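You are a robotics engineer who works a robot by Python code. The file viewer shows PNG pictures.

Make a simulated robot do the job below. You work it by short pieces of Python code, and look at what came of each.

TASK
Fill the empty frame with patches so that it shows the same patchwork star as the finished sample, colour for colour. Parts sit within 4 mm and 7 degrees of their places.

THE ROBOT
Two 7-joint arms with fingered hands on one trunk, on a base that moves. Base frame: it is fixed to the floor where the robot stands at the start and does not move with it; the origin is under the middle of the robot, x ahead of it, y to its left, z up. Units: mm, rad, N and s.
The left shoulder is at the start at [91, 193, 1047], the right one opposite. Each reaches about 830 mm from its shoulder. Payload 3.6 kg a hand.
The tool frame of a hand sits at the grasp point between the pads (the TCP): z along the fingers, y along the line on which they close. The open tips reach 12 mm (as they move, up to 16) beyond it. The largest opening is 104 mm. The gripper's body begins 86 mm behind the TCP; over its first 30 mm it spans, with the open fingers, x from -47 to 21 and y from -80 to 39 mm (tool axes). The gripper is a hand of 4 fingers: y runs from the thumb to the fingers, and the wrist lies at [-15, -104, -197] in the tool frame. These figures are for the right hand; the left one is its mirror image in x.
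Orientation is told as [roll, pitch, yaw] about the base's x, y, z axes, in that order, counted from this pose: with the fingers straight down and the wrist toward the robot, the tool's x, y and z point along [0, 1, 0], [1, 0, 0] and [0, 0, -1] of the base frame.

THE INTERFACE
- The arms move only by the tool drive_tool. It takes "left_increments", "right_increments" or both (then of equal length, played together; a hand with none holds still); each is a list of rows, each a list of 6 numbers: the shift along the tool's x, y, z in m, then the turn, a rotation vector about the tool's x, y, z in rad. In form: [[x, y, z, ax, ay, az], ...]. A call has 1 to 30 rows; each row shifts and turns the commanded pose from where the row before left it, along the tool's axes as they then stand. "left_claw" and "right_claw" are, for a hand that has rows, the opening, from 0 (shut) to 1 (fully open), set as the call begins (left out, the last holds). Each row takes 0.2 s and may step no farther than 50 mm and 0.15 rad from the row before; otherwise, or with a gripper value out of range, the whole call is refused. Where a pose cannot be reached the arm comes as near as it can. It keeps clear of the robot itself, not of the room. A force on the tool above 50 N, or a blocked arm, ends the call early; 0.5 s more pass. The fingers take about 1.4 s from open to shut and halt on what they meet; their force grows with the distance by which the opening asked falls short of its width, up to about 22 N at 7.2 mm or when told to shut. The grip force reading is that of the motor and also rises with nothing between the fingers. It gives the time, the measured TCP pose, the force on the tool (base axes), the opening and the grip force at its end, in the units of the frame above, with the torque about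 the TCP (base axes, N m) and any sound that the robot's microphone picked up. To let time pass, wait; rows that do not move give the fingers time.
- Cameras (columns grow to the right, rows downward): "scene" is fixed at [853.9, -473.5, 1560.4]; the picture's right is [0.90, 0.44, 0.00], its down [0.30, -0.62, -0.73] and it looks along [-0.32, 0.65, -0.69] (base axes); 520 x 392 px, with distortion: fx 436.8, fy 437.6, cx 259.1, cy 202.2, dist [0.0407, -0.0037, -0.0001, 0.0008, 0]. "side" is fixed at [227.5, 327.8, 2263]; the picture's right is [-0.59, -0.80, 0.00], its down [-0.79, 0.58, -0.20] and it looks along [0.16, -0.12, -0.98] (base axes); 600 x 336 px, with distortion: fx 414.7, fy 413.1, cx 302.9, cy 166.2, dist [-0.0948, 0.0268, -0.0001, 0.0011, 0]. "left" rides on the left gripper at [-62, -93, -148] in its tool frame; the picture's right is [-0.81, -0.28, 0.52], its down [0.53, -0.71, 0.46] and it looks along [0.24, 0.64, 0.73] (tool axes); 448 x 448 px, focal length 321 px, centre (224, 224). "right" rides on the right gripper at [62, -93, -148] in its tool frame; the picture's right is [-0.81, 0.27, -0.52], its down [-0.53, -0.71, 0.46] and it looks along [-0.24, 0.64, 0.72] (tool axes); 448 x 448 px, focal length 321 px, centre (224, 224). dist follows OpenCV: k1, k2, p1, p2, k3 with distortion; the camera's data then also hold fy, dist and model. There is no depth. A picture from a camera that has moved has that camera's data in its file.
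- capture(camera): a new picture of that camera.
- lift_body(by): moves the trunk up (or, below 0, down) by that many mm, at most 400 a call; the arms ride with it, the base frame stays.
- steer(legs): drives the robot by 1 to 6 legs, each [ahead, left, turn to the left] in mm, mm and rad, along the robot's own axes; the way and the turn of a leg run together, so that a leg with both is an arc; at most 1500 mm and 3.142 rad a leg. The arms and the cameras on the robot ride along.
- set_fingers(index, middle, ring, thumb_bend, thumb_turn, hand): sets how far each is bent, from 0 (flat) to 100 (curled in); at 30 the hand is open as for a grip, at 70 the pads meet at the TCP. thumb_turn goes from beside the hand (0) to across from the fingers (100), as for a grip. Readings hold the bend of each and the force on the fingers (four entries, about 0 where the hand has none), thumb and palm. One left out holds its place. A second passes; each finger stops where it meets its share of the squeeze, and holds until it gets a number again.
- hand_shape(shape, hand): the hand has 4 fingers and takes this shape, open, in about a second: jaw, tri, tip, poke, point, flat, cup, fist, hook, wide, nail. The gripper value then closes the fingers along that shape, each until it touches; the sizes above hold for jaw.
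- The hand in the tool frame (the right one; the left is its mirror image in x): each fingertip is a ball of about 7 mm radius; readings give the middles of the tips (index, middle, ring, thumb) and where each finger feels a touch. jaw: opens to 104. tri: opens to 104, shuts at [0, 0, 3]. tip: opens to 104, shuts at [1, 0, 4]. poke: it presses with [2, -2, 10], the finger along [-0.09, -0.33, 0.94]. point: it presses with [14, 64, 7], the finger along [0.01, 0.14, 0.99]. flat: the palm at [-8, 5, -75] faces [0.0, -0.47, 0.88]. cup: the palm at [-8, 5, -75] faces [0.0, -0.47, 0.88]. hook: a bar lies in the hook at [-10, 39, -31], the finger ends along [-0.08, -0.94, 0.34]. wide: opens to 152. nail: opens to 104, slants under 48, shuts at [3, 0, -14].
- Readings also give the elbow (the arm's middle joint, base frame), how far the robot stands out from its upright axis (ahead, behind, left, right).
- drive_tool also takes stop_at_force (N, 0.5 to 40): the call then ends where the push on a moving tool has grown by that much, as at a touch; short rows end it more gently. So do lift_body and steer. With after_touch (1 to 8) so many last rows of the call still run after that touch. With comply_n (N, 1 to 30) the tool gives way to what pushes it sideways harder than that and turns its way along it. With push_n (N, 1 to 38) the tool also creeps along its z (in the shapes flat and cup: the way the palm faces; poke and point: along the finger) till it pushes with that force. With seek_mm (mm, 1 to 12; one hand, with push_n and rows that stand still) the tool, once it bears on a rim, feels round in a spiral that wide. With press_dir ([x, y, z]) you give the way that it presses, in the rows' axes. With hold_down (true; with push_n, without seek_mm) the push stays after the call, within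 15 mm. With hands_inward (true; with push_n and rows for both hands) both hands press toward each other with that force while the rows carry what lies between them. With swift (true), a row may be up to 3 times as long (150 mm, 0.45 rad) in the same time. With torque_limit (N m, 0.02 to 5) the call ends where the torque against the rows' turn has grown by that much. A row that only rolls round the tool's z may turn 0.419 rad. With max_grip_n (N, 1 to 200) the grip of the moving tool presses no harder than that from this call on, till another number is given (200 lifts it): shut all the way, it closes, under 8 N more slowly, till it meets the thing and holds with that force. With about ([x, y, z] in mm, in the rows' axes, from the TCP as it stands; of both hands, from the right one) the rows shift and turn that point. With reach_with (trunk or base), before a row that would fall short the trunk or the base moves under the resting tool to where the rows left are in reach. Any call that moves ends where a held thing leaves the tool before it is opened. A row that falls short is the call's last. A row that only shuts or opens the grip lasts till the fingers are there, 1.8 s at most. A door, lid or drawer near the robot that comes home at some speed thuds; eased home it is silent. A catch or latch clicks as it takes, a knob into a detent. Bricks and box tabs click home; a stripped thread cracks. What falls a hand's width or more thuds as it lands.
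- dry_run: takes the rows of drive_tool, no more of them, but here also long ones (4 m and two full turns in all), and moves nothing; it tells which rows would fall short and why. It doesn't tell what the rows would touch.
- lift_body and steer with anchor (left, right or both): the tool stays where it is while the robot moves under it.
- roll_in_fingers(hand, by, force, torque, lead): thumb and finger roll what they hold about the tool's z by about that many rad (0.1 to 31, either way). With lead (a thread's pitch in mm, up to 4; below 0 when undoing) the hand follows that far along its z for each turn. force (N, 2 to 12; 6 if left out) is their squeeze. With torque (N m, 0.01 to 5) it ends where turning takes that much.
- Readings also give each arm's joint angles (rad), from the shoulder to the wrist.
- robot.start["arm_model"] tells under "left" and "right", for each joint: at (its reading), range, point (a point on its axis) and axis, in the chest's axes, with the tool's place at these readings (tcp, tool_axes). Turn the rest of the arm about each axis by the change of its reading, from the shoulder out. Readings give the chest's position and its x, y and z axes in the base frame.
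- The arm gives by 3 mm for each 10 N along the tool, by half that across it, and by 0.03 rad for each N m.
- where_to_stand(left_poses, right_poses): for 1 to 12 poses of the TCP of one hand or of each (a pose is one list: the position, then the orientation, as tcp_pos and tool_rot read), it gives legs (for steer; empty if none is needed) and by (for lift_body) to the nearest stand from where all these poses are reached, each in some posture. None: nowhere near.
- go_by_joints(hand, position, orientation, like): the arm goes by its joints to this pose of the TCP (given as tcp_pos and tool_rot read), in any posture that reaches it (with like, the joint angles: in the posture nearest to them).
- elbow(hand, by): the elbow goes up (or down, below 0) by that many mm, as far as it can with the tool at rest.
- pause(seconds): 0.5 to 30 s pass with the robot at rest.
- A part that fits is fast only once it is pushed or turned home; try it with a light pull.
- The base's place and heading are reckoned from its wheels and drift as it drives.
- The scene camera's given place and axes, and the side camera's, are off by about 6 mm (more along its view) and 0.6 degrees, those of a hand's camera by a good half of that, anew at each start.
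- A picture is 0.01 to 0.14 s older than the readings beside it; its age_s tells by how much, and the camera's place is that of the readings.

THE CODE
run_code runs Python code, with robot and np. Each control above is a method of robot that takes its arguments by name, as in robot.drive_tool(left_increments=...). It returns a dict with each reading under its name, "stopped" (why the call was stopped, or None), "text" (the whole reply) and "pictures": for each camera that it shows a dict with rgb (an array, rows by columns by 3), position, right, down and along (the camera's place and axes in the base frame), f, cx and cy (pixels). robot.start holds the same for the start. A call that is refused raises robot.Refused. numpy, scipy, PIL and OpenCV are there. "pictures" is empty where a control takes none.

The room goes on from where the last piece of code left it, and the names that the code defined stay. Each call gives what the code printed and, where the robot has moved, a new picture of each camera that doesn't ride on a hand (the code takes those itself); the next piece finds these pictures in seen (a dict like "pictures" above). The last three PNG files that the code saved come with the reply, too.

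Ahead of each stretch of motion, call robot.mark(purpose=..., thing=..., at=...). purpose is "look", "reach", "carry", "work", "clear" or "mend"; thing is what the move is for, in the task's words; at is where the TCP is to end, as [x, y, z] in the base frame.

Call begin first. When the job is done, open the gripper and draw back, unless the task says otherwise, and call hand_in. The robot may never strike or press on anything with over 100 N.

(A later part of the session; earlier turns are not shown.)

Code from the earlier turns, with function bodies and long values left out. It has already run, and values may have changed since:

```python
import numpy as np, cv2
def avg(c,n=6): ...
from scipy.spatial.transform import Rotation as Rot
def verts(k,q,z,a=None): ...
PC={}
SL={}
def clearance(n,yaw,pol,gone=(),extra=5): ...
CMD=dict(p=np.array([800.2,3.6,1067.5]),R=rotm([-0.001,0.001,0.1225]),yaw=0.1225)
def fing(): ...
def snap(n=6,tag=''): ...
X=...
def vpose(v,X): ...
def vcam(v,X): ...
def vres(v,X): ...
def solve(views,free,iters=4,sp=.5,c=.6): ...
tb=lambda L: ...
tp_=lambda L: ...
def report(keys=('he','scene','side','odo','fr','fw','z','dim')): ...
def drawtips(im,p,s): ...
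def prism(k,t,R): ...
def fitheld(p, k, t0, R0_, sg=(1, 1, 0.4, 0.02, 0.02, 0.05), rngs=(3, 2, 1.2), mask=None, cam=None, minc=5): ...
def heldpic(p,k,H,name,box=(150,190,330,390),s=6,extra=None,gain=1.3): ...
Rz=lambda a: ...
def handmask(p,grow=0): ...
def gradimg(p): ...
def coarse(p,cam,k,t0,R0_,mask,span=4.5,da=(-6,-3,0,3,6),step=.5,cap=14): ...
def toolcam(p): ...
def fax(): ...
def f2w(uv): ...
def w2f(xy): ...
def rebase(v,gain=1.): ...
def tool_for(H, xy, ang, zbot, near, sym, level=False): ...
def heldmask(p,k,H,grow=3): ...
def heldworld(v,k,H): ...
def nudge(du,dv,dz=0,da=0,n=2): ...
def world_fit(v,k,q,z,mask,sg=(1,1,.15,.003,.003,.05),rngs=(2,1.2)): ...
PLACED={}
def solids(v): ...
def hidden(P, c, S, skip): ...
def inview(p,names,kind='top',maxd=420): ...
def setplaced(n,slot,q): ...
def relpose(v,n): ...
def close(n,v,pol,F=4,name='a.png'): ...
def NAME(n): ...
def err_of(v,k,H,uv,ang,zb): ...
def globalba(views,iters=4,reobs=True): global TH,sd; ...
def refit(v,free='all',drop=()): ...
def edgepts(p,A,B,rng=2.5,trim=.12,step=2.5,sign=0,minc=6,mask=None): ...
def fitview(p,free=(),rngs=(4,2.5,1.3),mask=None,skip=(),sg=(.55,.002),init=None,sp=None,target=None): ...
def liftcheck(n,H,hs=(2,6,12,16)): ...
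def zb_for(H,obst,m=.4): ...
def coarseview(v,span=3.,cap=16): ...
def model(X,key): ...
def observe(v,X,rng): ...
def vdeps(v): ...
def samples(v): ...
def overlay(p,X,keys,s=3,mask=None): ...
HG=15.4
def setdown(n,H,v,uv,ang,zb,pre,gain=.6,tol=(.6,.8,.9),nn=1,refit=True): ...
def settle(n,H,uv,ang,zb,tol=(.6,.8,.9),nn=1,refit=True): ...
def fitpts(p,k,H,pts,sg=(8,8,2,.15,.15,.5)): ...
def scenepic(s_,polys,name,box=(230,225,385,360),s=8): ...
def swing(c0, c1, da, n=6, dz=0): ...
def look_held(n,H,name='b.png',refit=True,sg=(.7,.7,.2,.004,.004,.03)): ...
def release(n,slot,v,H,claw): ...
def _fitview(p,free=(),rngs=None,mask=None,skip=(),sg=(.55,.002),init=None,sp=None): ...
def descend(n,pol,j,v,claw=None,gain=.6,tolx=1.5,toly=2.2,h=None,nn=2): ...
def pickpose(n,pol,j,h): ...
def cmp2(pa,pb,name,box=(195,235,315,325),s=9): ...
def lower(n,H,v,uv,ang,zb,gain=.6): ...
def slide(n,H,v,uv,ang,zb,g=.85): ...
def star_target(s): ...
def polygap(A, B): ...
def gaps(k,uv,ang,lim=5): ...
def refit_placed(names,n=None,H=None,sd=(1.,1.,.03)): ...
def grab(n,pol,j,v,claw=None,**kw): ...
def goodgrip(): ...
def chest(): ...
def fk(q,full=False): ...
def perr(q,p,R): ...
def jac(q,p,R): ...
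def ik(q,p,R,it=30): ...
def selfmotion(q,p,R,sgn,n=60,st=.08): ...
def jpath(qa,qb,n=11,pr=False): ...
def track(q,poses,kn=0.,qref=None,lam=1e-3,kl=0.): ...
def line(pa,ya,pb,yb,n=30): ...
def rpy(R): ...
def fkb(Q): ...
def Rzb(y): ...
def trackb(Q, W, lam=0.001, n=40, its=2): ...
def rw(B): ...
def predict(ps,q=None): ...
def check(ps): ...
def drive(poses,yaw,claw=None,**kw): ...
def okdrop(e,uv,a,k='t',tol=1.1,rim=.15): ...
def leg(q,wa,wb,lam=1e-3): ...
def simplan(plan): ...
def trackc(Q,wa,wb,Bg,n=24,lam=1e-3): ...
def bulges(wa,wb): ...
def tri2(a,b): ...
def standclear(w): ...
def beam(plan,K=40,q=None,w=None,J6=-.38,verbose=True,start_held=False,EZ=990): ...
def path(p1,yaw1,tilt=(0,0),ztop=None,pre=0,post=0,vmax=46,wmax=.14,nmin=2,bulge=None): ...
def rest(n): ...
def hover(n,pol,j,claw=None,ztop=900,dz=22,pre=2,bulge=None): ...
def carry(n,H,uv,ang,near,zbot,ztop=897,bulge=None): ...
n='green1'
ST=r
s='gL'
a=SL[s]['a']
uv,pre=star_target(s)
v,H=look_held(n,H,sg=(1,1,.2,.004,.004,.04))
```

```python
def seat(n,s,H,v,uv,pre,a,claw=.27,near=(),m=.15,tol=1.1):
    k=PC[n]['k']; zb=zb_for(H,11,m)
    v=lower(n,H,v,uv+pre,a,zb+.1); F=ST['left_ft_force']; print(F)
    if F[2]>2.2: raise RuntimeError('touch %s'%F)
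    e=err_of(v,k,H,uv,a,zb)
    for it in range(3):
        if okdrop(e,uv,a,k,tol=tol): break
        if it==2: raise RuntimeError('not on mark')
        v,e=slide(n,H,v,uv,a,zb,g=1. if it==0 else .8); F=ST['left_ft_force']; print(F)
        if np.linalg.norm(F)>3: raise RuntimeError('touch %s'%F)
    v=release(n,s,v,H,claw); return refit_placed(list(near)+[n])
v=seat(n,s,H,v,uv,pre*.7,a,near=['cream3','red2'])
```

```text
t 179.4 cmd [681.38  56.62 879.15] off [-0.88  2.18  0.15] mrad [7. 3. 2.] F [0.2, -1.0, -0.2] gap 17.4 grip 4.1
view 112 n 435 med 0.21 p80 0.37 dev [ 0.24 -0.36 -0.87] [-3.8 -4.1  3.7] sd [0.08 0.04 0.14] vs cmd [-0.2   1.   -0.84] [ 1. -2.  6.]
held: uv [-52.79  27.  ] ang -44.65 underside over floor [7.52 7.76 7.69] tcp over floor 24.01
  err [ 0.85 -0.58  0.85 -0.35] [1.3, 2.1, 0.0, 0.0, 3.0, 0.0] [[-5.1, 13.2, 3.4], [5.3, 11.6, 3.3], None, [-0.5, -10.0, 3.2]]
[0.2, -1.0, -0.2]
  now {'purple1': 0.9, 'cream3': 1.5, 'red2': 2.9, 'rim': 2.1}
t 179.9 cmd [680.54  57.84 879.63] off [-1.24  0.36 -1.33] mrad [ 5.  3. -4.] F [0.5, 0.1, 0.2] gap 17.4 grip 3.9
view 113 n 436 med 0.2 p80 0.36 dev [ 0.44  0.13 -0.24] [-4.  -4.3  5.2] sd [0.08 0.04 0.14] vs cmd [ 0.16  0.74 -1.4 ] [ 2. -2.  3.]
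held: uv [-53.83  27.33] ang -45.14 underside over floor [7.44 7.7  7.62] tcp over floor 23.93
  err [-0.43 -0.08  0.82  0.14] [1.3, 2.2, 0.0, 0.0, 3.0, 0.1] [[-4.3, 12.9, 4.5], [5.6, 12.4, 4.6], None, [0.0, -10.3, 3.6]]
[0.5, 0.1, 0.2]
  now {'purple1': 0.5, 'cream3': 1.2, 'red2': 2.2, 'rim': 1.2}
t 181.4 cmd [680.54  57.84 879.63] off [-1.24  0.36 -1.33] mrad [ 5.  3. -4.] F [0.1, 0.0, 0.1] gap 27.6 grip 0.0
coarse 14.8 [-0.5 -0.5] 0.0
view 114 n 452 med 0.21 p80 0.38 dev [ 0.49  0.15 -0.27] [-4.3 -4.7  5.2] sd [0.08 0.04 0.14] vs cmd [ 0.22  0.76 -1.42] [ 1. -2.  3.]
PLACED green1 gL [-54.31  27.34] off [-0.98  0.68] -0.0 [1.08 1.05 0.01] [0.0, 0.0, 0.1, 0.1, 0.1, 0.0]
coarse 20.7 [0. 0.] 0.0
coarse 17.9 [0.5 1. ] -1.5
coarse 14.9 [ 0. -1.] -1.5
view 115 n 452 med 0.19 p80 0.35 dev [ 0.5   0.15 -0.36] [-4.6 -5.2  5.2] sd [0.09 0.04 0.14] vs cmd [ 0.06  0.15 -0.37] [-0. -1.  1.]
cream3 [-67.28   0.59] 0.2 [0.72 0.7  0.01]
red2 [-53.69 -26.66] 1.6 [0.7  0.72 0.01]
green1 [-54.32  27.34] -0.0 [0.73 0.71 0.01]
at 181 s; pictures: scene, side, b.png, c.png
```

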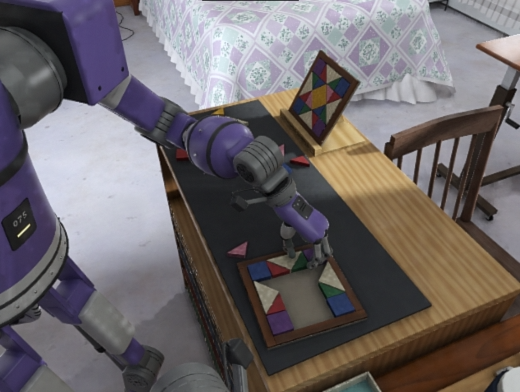

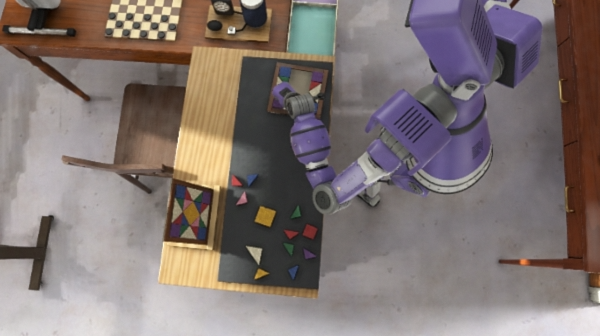

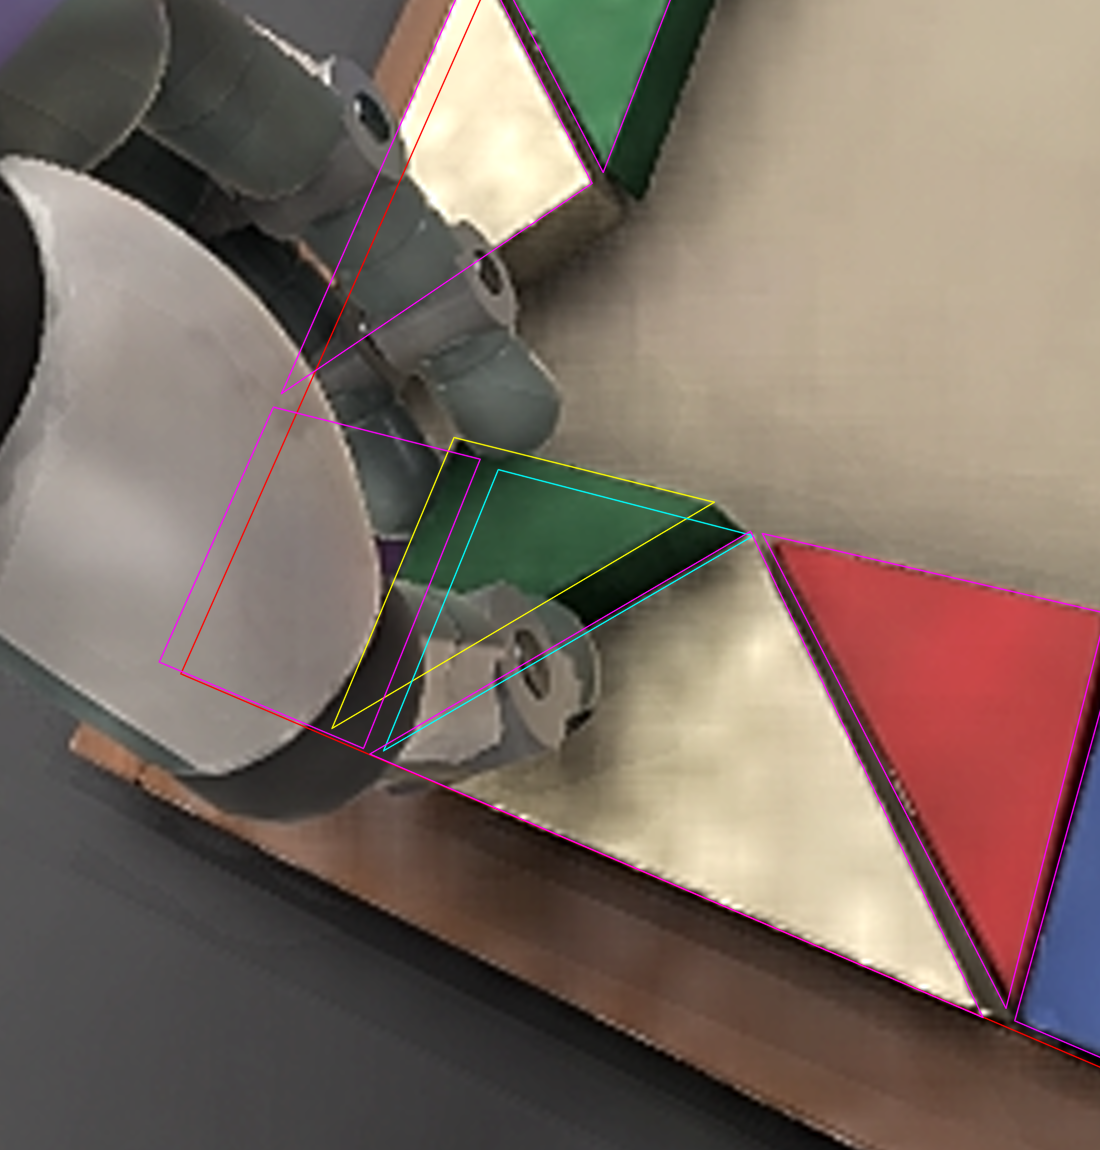

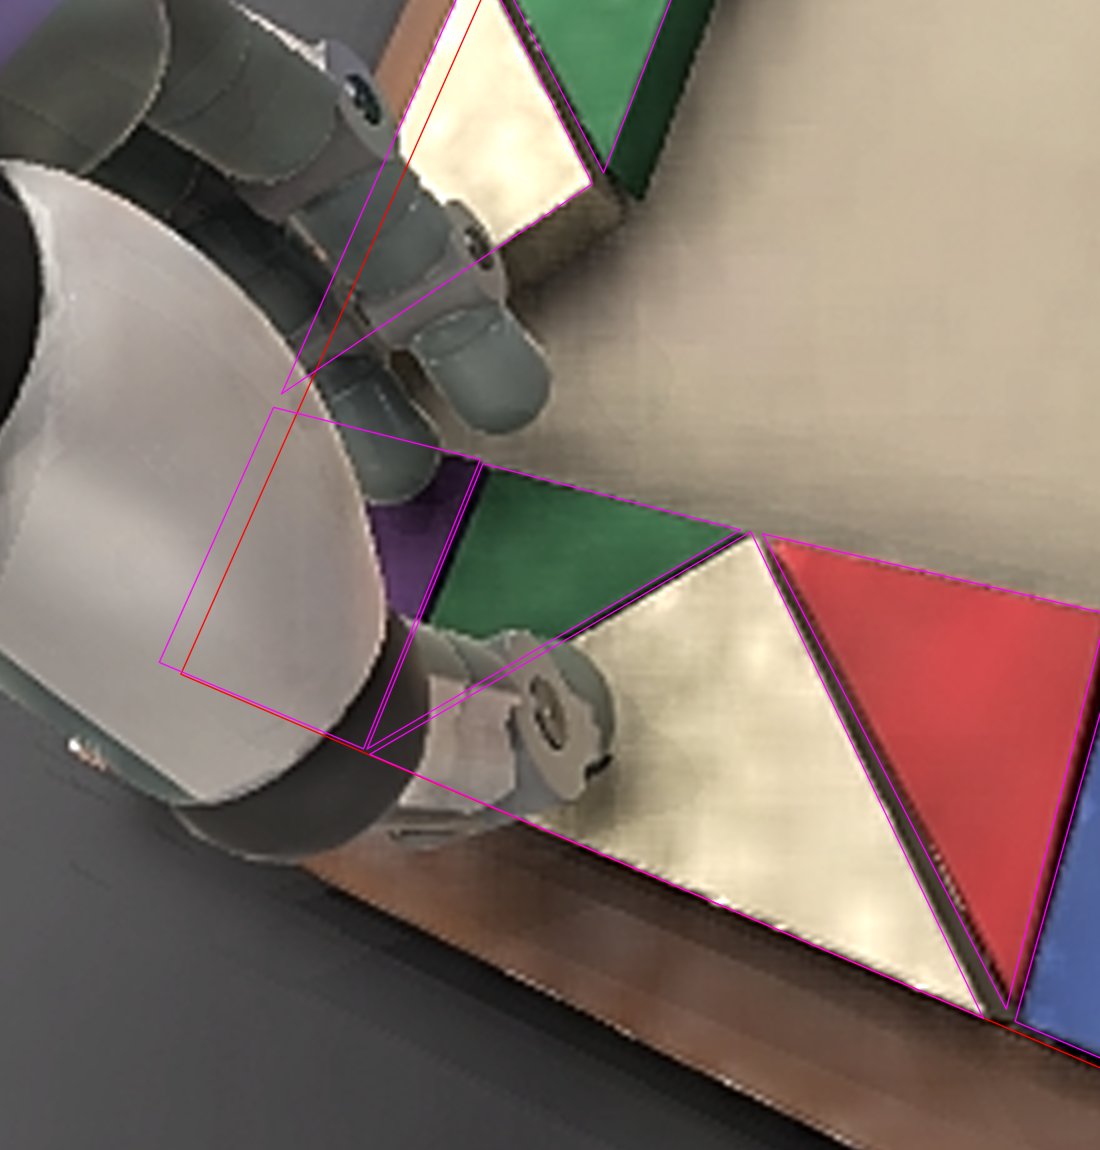

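```python
n='cream4'; print(clearance(n,pickpose(n,1,0,HG)[1],1,gone=tuple(PLACED)))
v=hover(n,1,0,claw=.47)
```

```text
(np.float64(33.2), 'yellowT')
cost 19.5 ['cream4', 'green4', 'green2']
bulge [-0. -0.  0.  0.] rows 16
predicted [-0.49  0.55  1.04  1.73  0.46 -1.16  0.8 ] margin 0.24 max j6 -1.16 max step 0.08
t 185.1 cmd [312.02 452.92 885.62] off [-0.12  2.68  5.38] mrad [ 5.  6. -4.] F [0.2, -0.4, -1.0] gap 47.8 grip 0.0
coarse 12.2 [ 1.  -0.5] 0.0
held n [(0, 0, 36), (1, 0, 34), (0, 1, 40)] med 0.19 shift [-1.6  -0.81 -0.  ] deg [ 0.02  0.02 -0.12] sd [0.1  0.06 0.01] [0.06 0.06 0.15]
far view 116 vs cmd [0.14 2.77 5.51] [ 6.  3. -6.]
cream4 [311.95 456.4   -1.58] in tool [ 0.11  0.53 31.93] [-0.466, 0.539, 1.061, 1.731, 0.457, -1.182, 0.757] [117.0, 120.0, 1077.6]
at 185 s; pictures: scene, side, a.png
```

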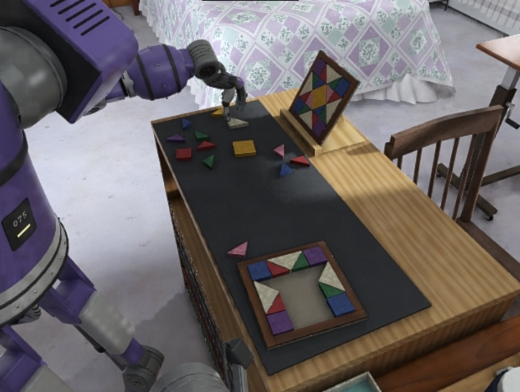

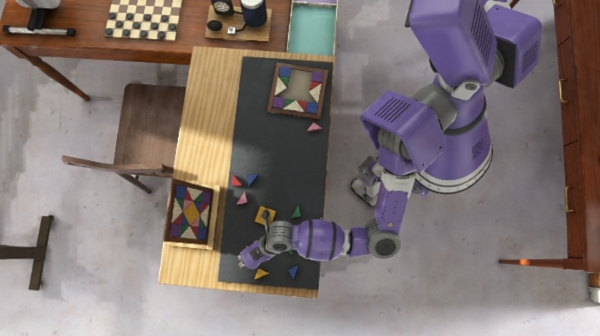

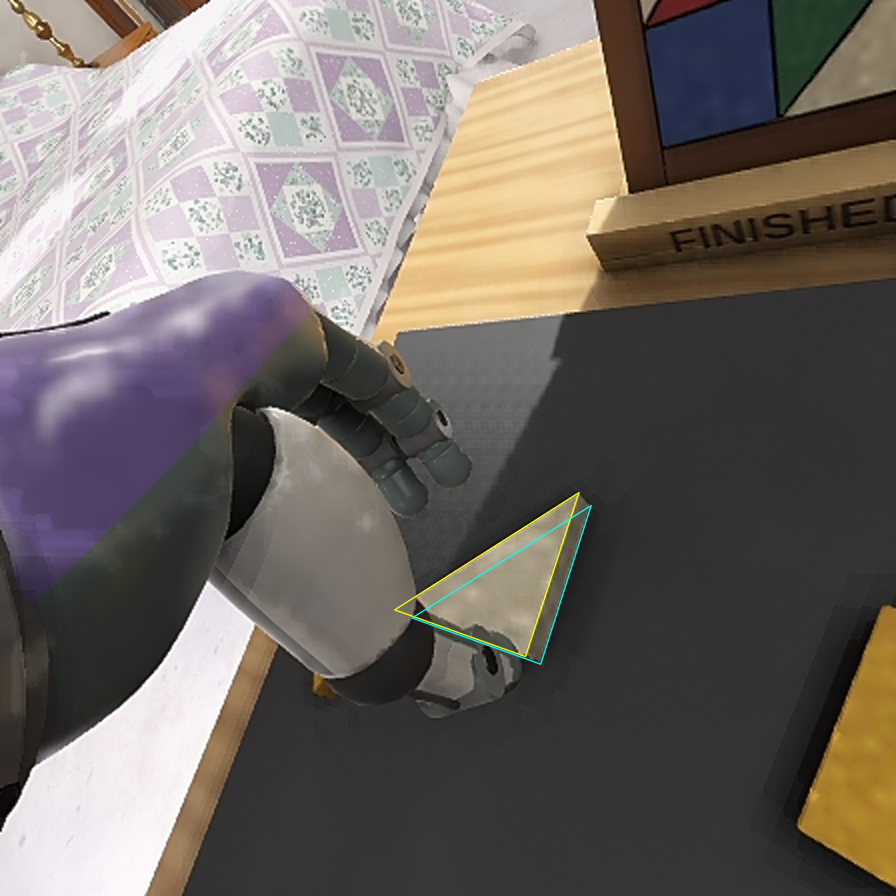

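```python
v,H=grab(n,1,0,v,gain=.85,tolx=.9); print(goodgrip(),prism('T',*H)[0][0])
```

```text
t 186.5 cmd [311.41 451.61 863.92] off [0.19 1.09 0.68] mrad [-3.  2. -3.] F [0.1, 0.1, -0.5] gap 47.8 grip 0.1
coarse 12.1 [0.5 1.5] 0.0
held n [(0, 0, 38), (1, 0, 37), (0, 1, 34)] med 0.24 shift [-1.08 -0.59 -0.  ] deg [0.02 0.02 0.14] sd [0.1  0.07 0.01] [0.06 0.06 0.17]
far view 117 vs cmd [0.19 0.81 0.73] [-2.  0. -3.]
  patch in tool [0.39 4.89 5.43] err [-0.54  0.09  1.02] [0.0, 0.1, 0.0, 0.0, 0.0, 0.0]
t 187.2 cmd [311.82 451.66 863.31] off [ 0.28 -0.26 -0.11] mrad [-3.  2. -1.] F [-0.6, -0.4, 0.4] gap 47.8 grip 0.1
coarse 11.9 [2.  0.5] 0.0
held n [(0, 0, 38), (1, 0, 37), (0, 1, 29)] med 0.25 shift [-1.13 -0.38 -0.  ] deg [0.02 0.02 0.09] sd [0.1  0.08 0.01] [0.06 0.06 0.18]
far view 118 vs cmd [ 0.99 -0.01  0.14] [-1.  1. -2.]
  patch in tool [0.76 5.76 4.23] err [-0.18  0.96 -0.18] [0.0, 0.0, 0.2, 0.0, 0.0, 0.1]
t 188.3 cmd [312.51 451.65 863.4 ] off [-0.41 -0.05 -0.  ] mrad [-2.  1. -2.] F [0.6, -0.5, -0.1] gap 36.0 grip 4.1
[[-8.8, 24.1, 5.0], [9.4, 24.4, 3.9], [25.6, -6.8, -57.7], [0.2, -25.7, 2.9]] [1.5, 1.8, 0.1, 0.0, 3.2, 0.0] [-0.45, 0.522, 1.011, 1.693, 0.435, -1.119, 0.775] [('left_touch', [[-8.5, 19.0, 4.0], [9.1, 18.8, 3.3], None, [1.8, -20.1, 2.9]])]
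far view 119 vs cmd [0.29 0.17 0.21] [-0.  0. -2.]
coarse 10.8 [-1.  -0.5] 0.0
held n [(0, 0, 38), (1, 0, 36), (0, 1, 15)] med 0.22 shift [ 1.03 -0.06  0.04] deg [-0.16  0.19  0.43] sd [0.12 0.17 0.15] [0.17 0.16 0.21]
in hand [0.79 5.19 4.44]
True [  0.21 -20.66   4.54]
at 188 s; pictures: scene, side, a.png
```

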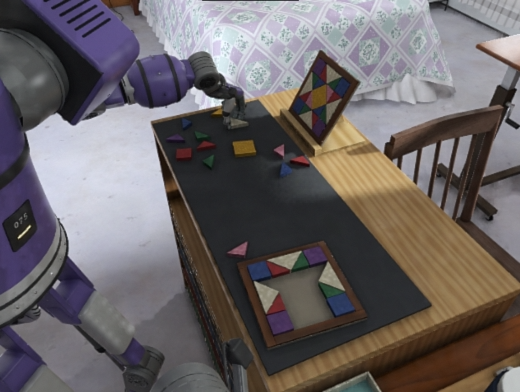

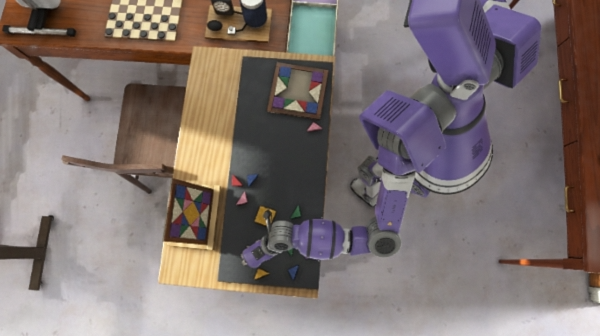

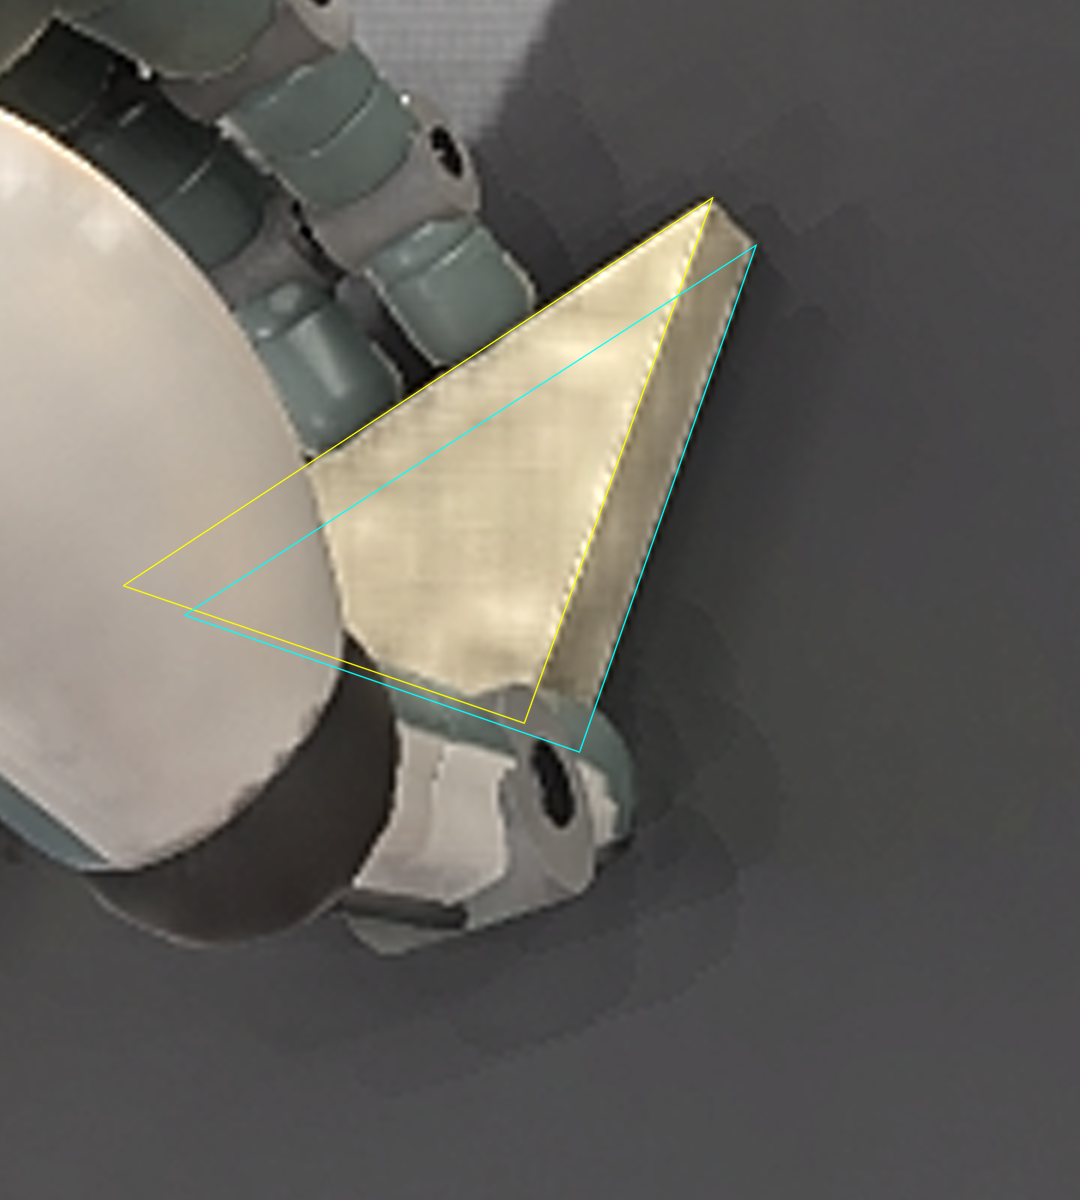

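```python
s='cR'; a=SL[s]['a']; uv=np.array([66.8,-.3]); pre=np.array([-1.5,0]); print(SL[s],gaps('T',uv,a),gaps('T',uv+pre,a))
carry(n,H,uv+pre,a,-46,X['z'][2]+14.5)
v,H=look_held(n,H,sg=(1,1,.2,.004,.004,.04)); print(H[0], err_of(v,'T',H,uv+pre,a,14.5),prism('T',*H)[0][0])
```

```text
{'k': 'T', 'uv': array([66.67,  0.  ]), 'a': np.float64(1.5707963267948966), 'V': array([[ 40.,   0.],
       [ 80.,  40.],
       [ 80., -40.]]), 'col': 'cream'} {'purple2': 2.0, 'blueS2': 1.8, 'rim': 0.7} {'purple2': 1.9, 'blueS2': 1.8, 'rim': 2.2}
cost 17.2 ['cream4', 'green4', 'green2']
bulge [0. 0. 0. 0.] rows 22
predicted [ 0.71  0.64 -0.56  1.75  1.01 -1.16 -0.4 ] margin 0.25 max j6 -1.01 max step 0.1
t 193.2 cmd [738.77 -43.18 884.22] off [ 0.53  0.38 -1.82] mrad [-1.  0.  1.] F [-0.1, 0.9, -0.5] gap 34.5 grip 4.1
[[-8.3, 24.5, 3.8], [9.4, 24.4, 3.9], [25.0, -6.7, -62.0], [-1.2, -25.6, 3.3]] [2.1, 1.8, 0.0, 0.0, 3.9, 0.0] [0.714, 0.649, -0.564, 1.756, 1.016, -1.159, -0.4] [('left_touch', [[-8.3, 19.0, 3.9], [9.2, 18.1, 4.1], None, [-0.7, -20.4, 3.9]])]
view 120 n 313 med 0.2 p80 0.37 dev [-0.1   0.86  0.23] [-3.3 -2.9  3.9] sd [0.05 0.07 0.08] vs cmd [ 0.37  0.75 -0.87] [-6. -3.  5.]
held n [(0, 0, 37), (1, 0, 35), (0, 1, 15)] med 0.18 shift [-0.04 -0.67 -0.02] deg [ 0.16 -0.19 -0.56] sd [0.13 0.2  0.2 ] [0.22 0.22 0.25]
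held: uv [64.42  0.44] ang 90.85 underside over floor [13.51 13.89 13.64] tcp over floor 29.06
[0.75 4.53 4.42] [ 0.9  -0.75  0.82 -0.85] [ -0.07 -21.32   4.44]
at 193 s; pictures: scene, side, b.png
```

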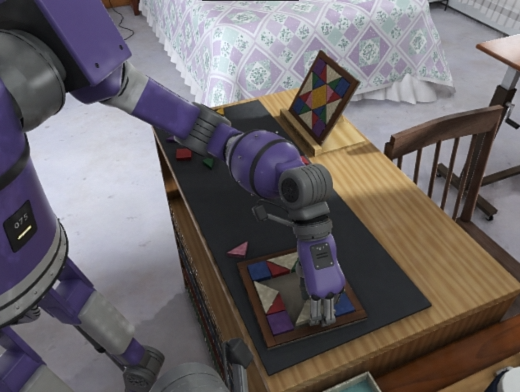

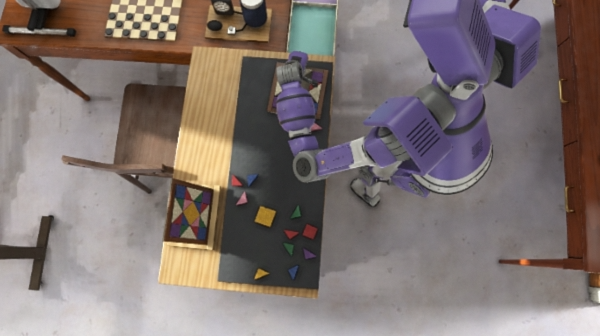

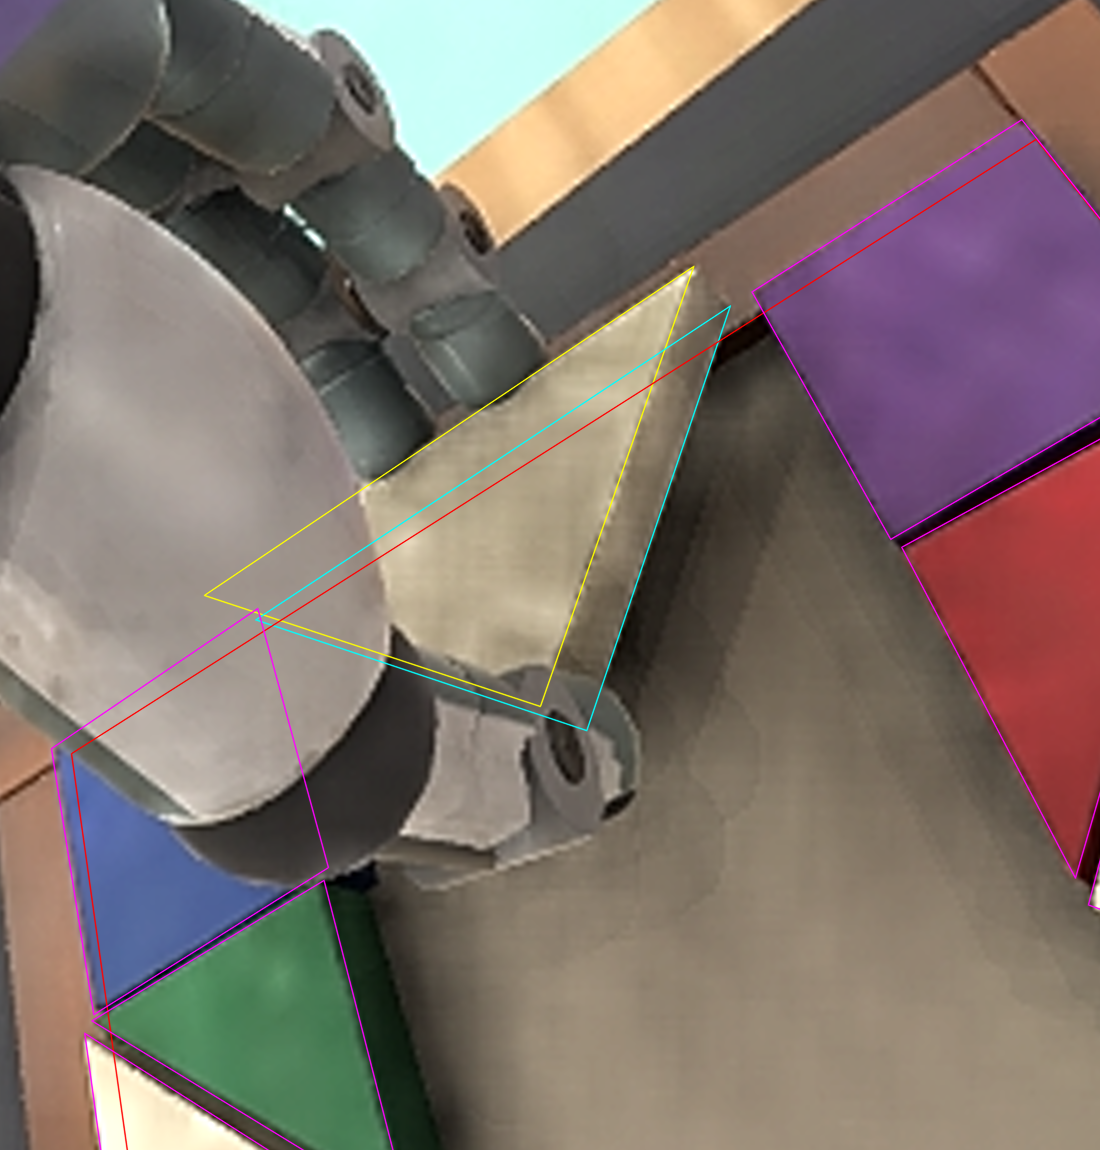

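```python
zb=zb_for(H,5.2,-.2); print(zb)
v=lower(n,H,v,uv+pre,a,zb+.1); print(ST['left_ft_force']); e=err_of(v,'T',H,uv,a,zb); print(e); okdrop(e,uv,a,'T')
```

```text
3.1946780852162213
t 194.4 cmd [739.31 -43.61 873.  ] off [ 0.49  0.61 -0.2 ] mrad [4. 4. 1.] F [-0.6, 0.0, 2.7] gap 34.6 grip 3.7
view 121 n 312 med 0.16 p80 0.38 dev [ 0.95 -0.42 -0.01] [-0.1 -4.   4.7] sd [0.09 0.12 0.09] vs cmd [ 2.18  0.21 -0.  ] [ 4. -1.  7.]
held: uv [66.64  1.49] ang 90.38 underside over floor [3.31 3.2  3.35] tcp over floor 18.7
  err [-1.34 -1.78  0.01 -0.38] [1.8, 2.2, 0.0, 0.0, 5.1, 0.1] [[-9.3, 19.4, 3.9], [9.2, 17.8, 4.0], None, [-1.0, -21.3, 4.0]]
[-0.6, 0.0, 2.7]
[ 0.16 -1.78 -0.09 -0.38]
  now {'purple2': 3.8, 'blueS2': -0.1, 'rim': 0.6}
at 195 s; pictures: scene, side, b.png
```

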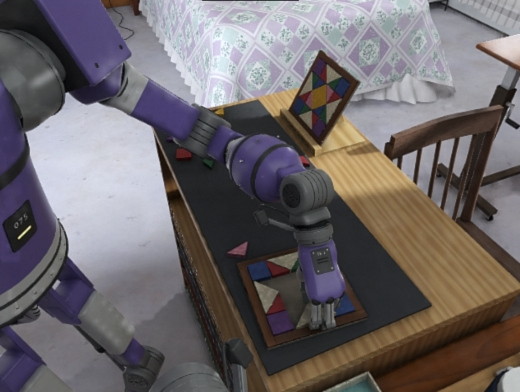

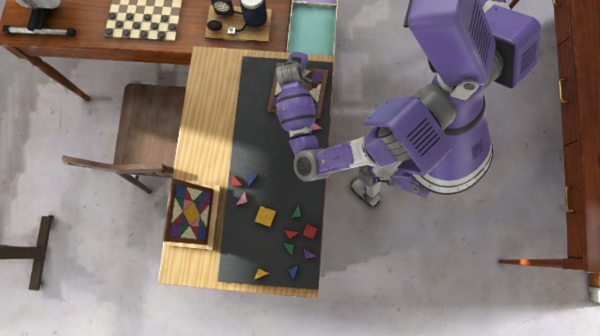

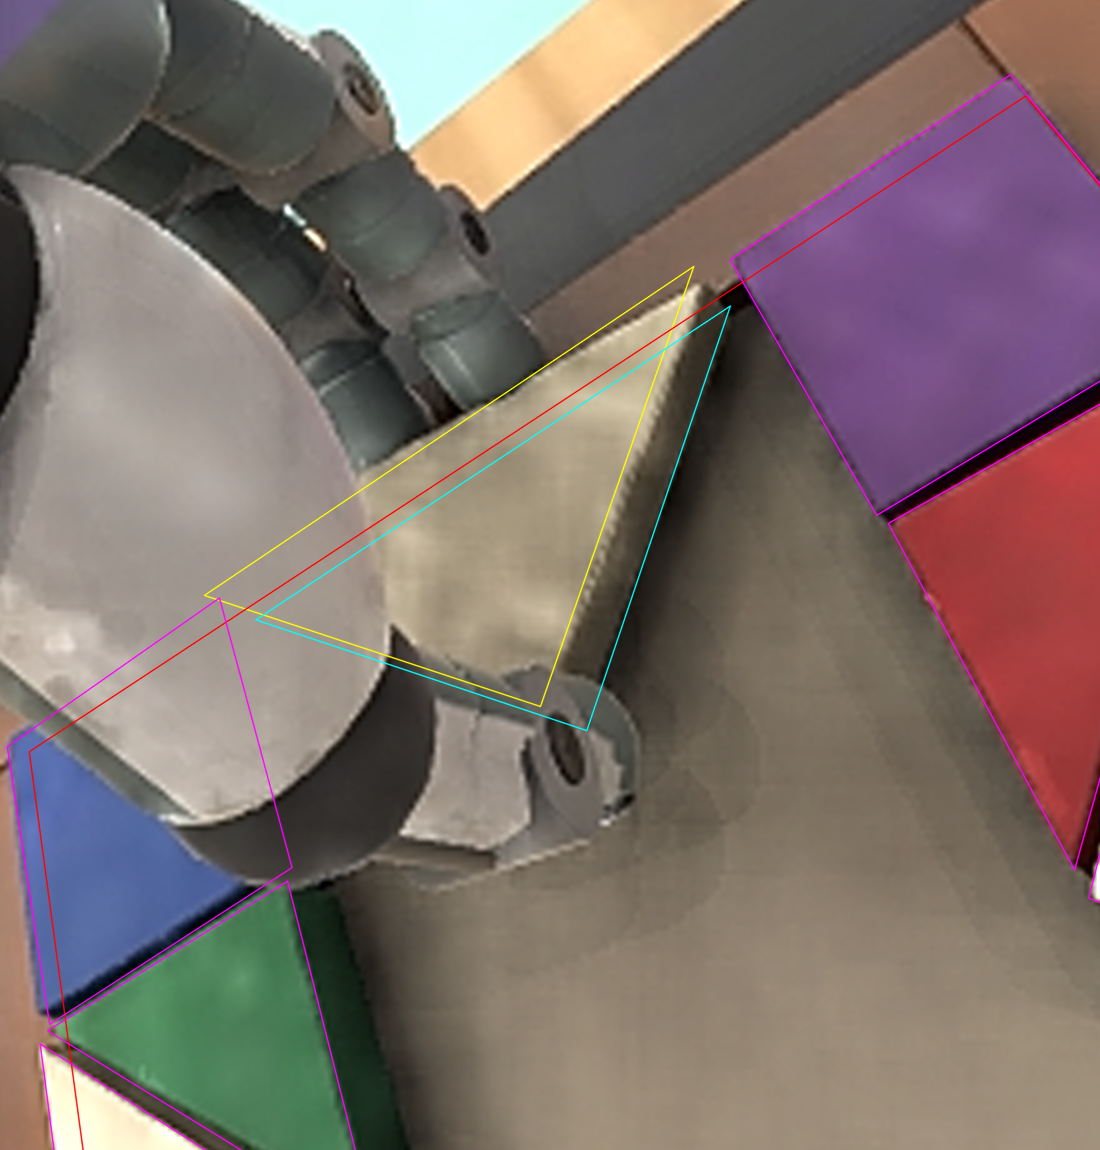

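```python
p=snap(8,'tilt')
best=None
for t0 in(0,.07,.13):
    for sgn in(1,-1):
        Hi=(H[0]+[0,0,-t0*15],Rot.from_rotvec([0,sgn*t0,0]).as_matrix()@H[1])
        Ht=fitheld(p,'T',*Hi,sg=(1.5,1.5,1.5,.08,.1,.05),rngs=(3,2,1.2),minc=3); heldworld(v,'T',Ht)
        if t0==.07 and sgn==1: Ha=Ht
        if t0==.07 and sgn==-1: Hb=Ht
heldpic(p,'T',Ha,'a.png',gain=1.5); heldpic(p,'T',Hb,'b.png',gain=1.5)
s_=avg('scene',6); scenepic(s_,[],'c.png',box=(260,260,370,350),s=10)
```

```text
held n [(0, 0, 36), (1, 0, 33), (0, 1, 17)] med 0.08 shift [-0.27  0.41 -0.06] deg [-4.75  7.43  0.96] sd [0.41 0.91 1.2 ] [2.51 2.35 1.78]
held: uv [68.    2.59] ang 89.39 underside over floor [ 1.29 -0.44  9.58] tcp over floor 18.7
held n [(0, 0, 36), (1, 0, 33), (0, 1, 17)] med 0.08 shift [-0.27  0.41 -0.06] deg [-4.75  7.43  0.96] sd [0.41 0.91 1.2 ] [2.51 2.35 1.78]
held: uv [68.    2.59] ang 89.39 underside over floor [ 1.29 -0.44  9.58] tcp over floor 18.7
held n [(0, 0, 36), (1, 0, 33), (0, 1, 17)] med 0.09 shift [-0.49 -0.01  0.26] deg [-4.02  4.24  0.54] sd [0.42 0.92 1.2 ] [2.41 2.29 1.84]
held: uv [67.44  2.54] ang 89.96 underside over floor [ 2.33 -0.39 10.72] tcp over floor 18.7
held n [(0, 0, 36), (1, 0, 34), (0, 1, 16)] med 0.08 shift [-0.25 -0.13  0.26] deg [-4.61 10.78  1.12] sd [0.41 0.91 1.2 ] [2.59 2.36 1.72]
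held: uv [67.42  2.5 ] ang 89.08 underside over floor [2.11 0.65 9.81] tcp over floor 18.7
held n [(0, 0, 36), (1, 0, 33), (0, 1, 17)] med 0.09 shift [-0.67 -0.37  0.55] deg [-3.49  1.45  0.18] sd [0.43 0.92 1.2 ] [2.32 2.24 1.87]
held: uv [66.97  2.5 ] ang 90.4 underside over floor [ 3.17 -0.31 11.67] tcp over floor 18.7
held n [(0, 0, 16), (1, 0, 36), (0, 1, 5)] med 0.48 shift [ 1.42 -1.19  0.95] deg [-6.9   2.99 -3.31] sd [0.34 0.95 1.17] [2.55 2.13 1.67]
held: uv [66.84  2.08] ang 93.23 underside over floor [1.36 9.12 2.74] tcp over floor 18.7
at 195 s; pictures: a.png, b.png, c.png
```

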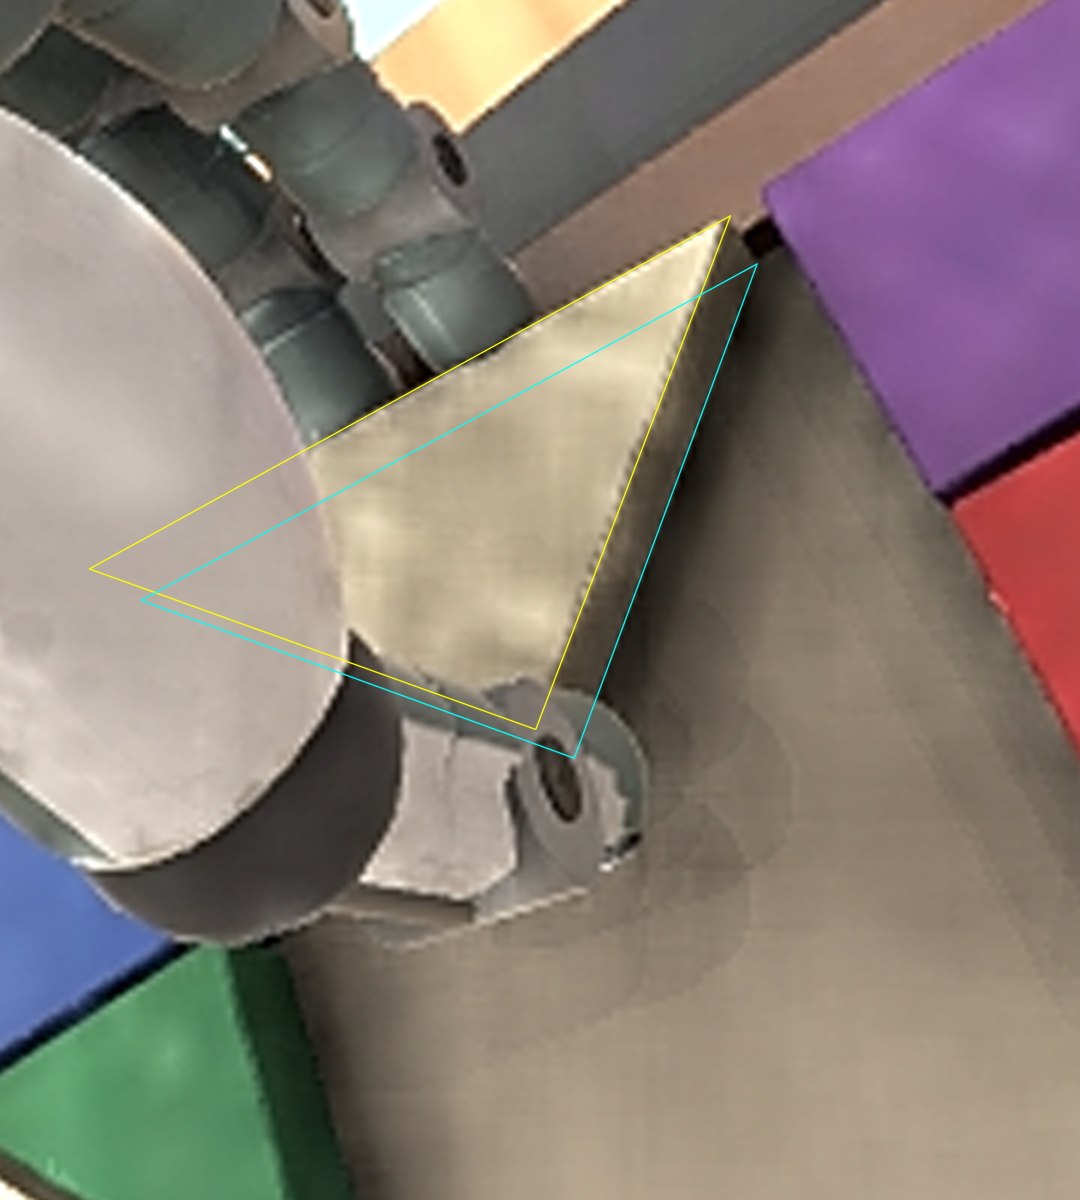

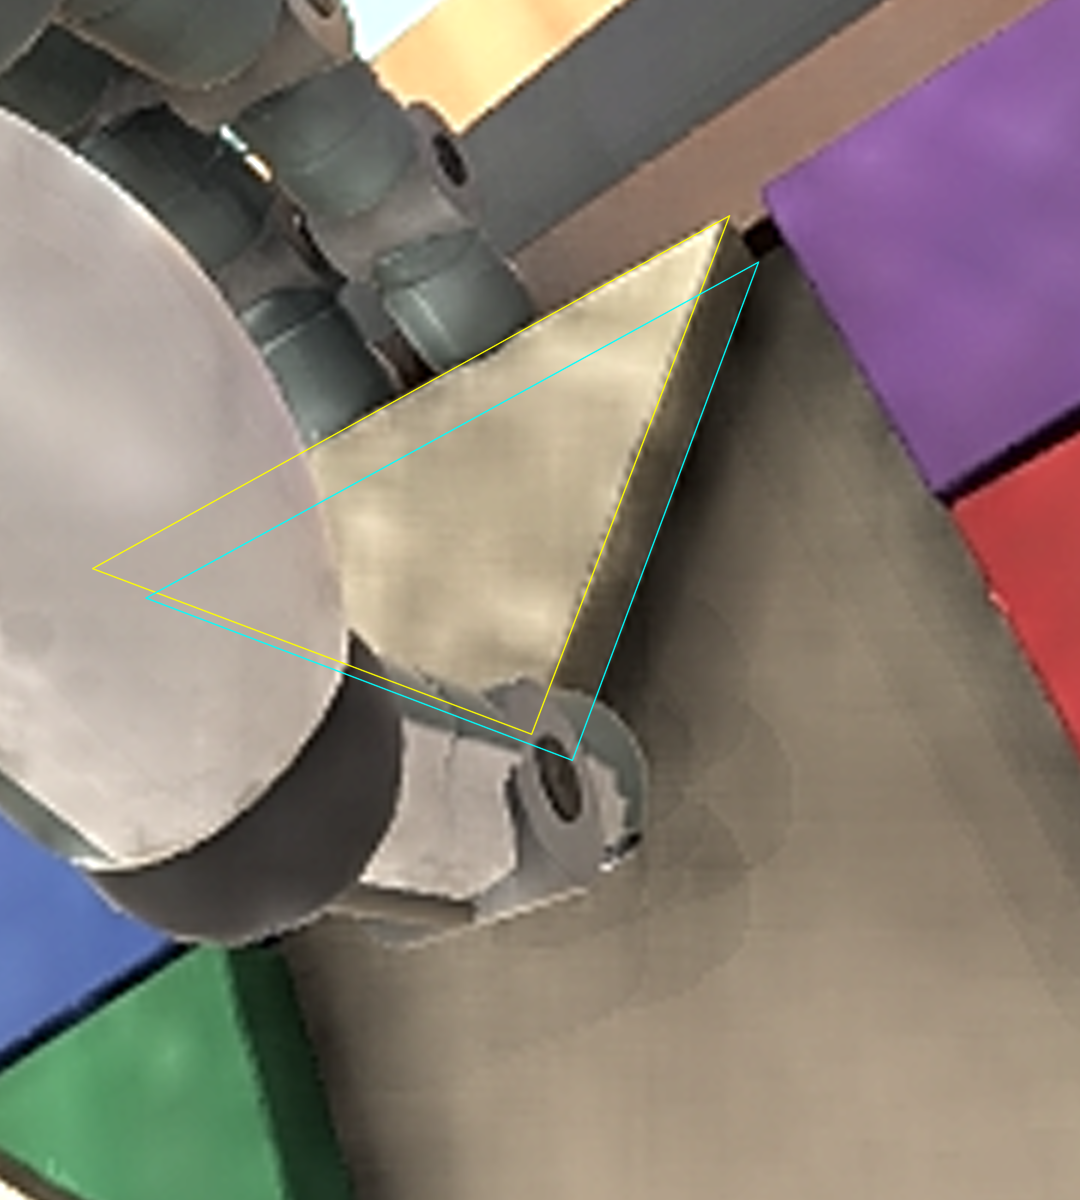

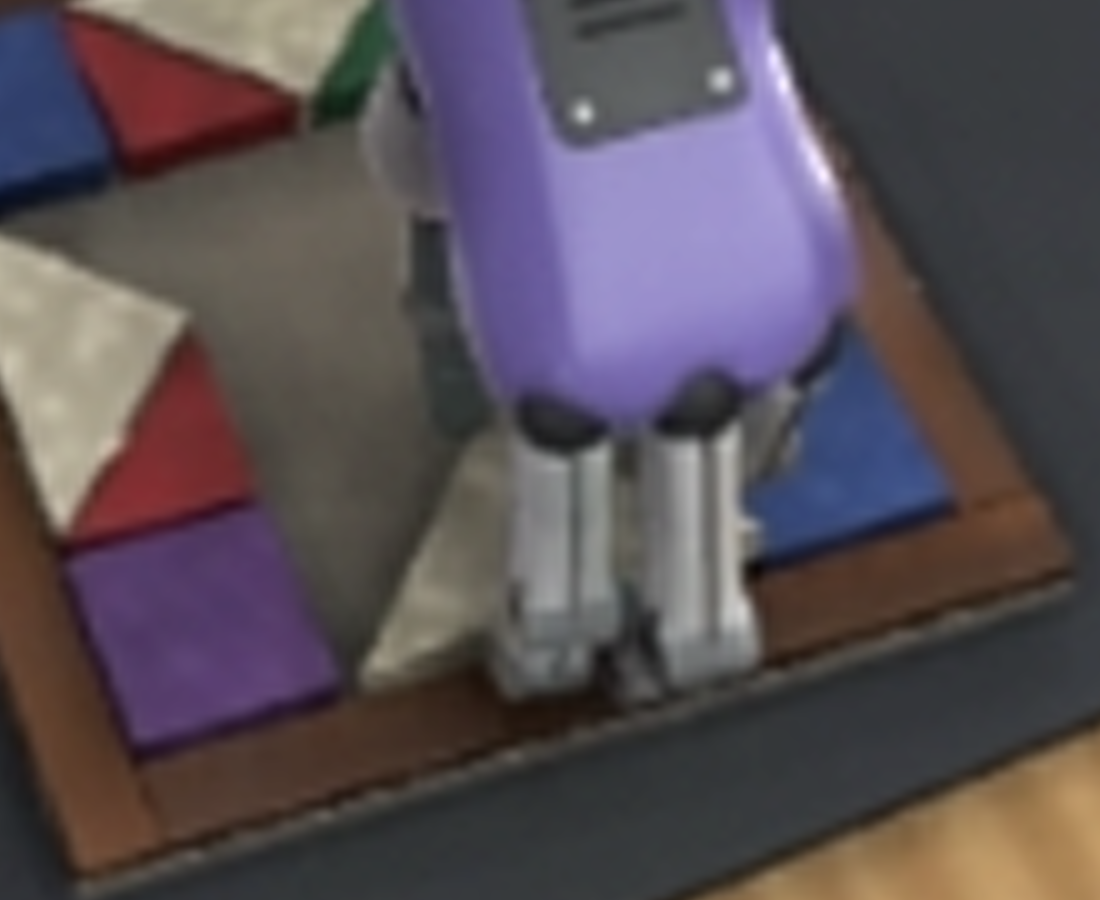

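```python
robot.mark(purpose='mend',thing=NAME(n),at=[float(x) for x in CMD['p']])
H0=H; Ht=fitheld(p,'T',H[0]+[0,0,-1.],Rot.from_rotvec([-.07,.14,0]).as_matrix()@H[1],sg=(1,1,.7,.04,.02,.03),rngs=(2,1.2),minc=3); heldworld(v,'T',Ht); H=Ht
p0=CMD['p'].copy(); u_,v_=fax(); d=-.8*u_-2.7*v_
drive([(p0+np.r_[d*f,dz],CMD['R']) for f,dz in[(.1,1.0),(.6,1.2),(1,1.0)]],CMD['yaw'])
v,H=look_held(n,H,sg=(.7,.7,.5,.03,.04,.02)); fing()
tp,tR=vpose(v,X); top,bot=prism('T',tp+tR@H[0],tR@H[1]); print([w2f(x).round(1) for x in bot],[w2f(x).round(1) for x in top])
v=refit_placed(['blueS2'],n,H); print([w2f(x).round(1) for x in verts('s',X['q_blueS2'],0)])
```

```text
held n [(0, 0, 36), (1, 0, 33), (0, 1, 17)] med 0.09 shift [-0.47 -0.11  0.1 ] deg [-0.22  0.09  0.56] sd [0.2  0.48 0.62] [1.01 0.89 0.81]
held: uv [67.38  2.53] ang 89.81 underside over floor [ 2.34 -0.13 10.76] tcp over floor 18.7
t 195.6 cmd [736.82 -44.92 874.  ] off [ 1.28  0.62 -2.8 ] mrad [6. 4. 3.] F [0.4, -1.0, -0.5] gap 34.0 grip 4.3
view 122 n 316 med 0.15 p80 0.3 dev [0.45 0.19 0.1 ] [ 0.2 -4.1  3.2] sd [0.09 0.13 0.1 ] vs cmd [ 2.37  0.22 -1.36] [ 5. -1.  7.]
held n [(0, 0, 36), (1, 0, 35), (0, 1, 16)] med 0.06 shift [ 0.33  0.17 -0.09] deg [ 1.95 -0.84  0.81] sd [0.19 0.35 0.44] [0.92 0.93 0.82]
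held: uv [66.51  0.16] ang 88.89 underside over floor [ 2.95 -0.4   9.49] tcp over floor 18.34
[[-8.3, 24.5, 3.8], [8.9, 24.3, 4.4], [25.0, -6.7, -62.0], [0.1, -25.9, 3.3]] [1.9, 2.4, 0.0, 0.0, 4.1, 0.0] [0.709, 0.639, -0.576, 1.735, 1.005, -1.145, -0.417] [('left_touch', [[-8.7, 18.7, 3.6], [9.1, 19.1, 5.7], None, [0.7, -20.2, 3.6]])]
[array([40.7,  0.7]), array([ 78.8, -38.6]), array([80.1, 38.3])] [array([40.2, -0.7]), array([ 78.3, -40. ]), array([79.6, 36.9])]
coarse 13.1 [-0.5  1. ] 0.0
view 123 n 326 med 0.16 p80 0.31 dev [0.24 0.5  0.31] [-2.  -4.1  3.5] sd [0.04 0.07 0.07] vs cmd [ 2.16  0.53 -1.15] [ 3. -1.  7.]
blueS2 [60.14 59.54] 1.2 [0.72 0.71 0.02]
[array([40.3, 78.5]), array([41.2, 39.7]), array([79.9, 40.6]), array([79.1, 79.4])]
at 196 s; pictures: scene, side, b.png
```

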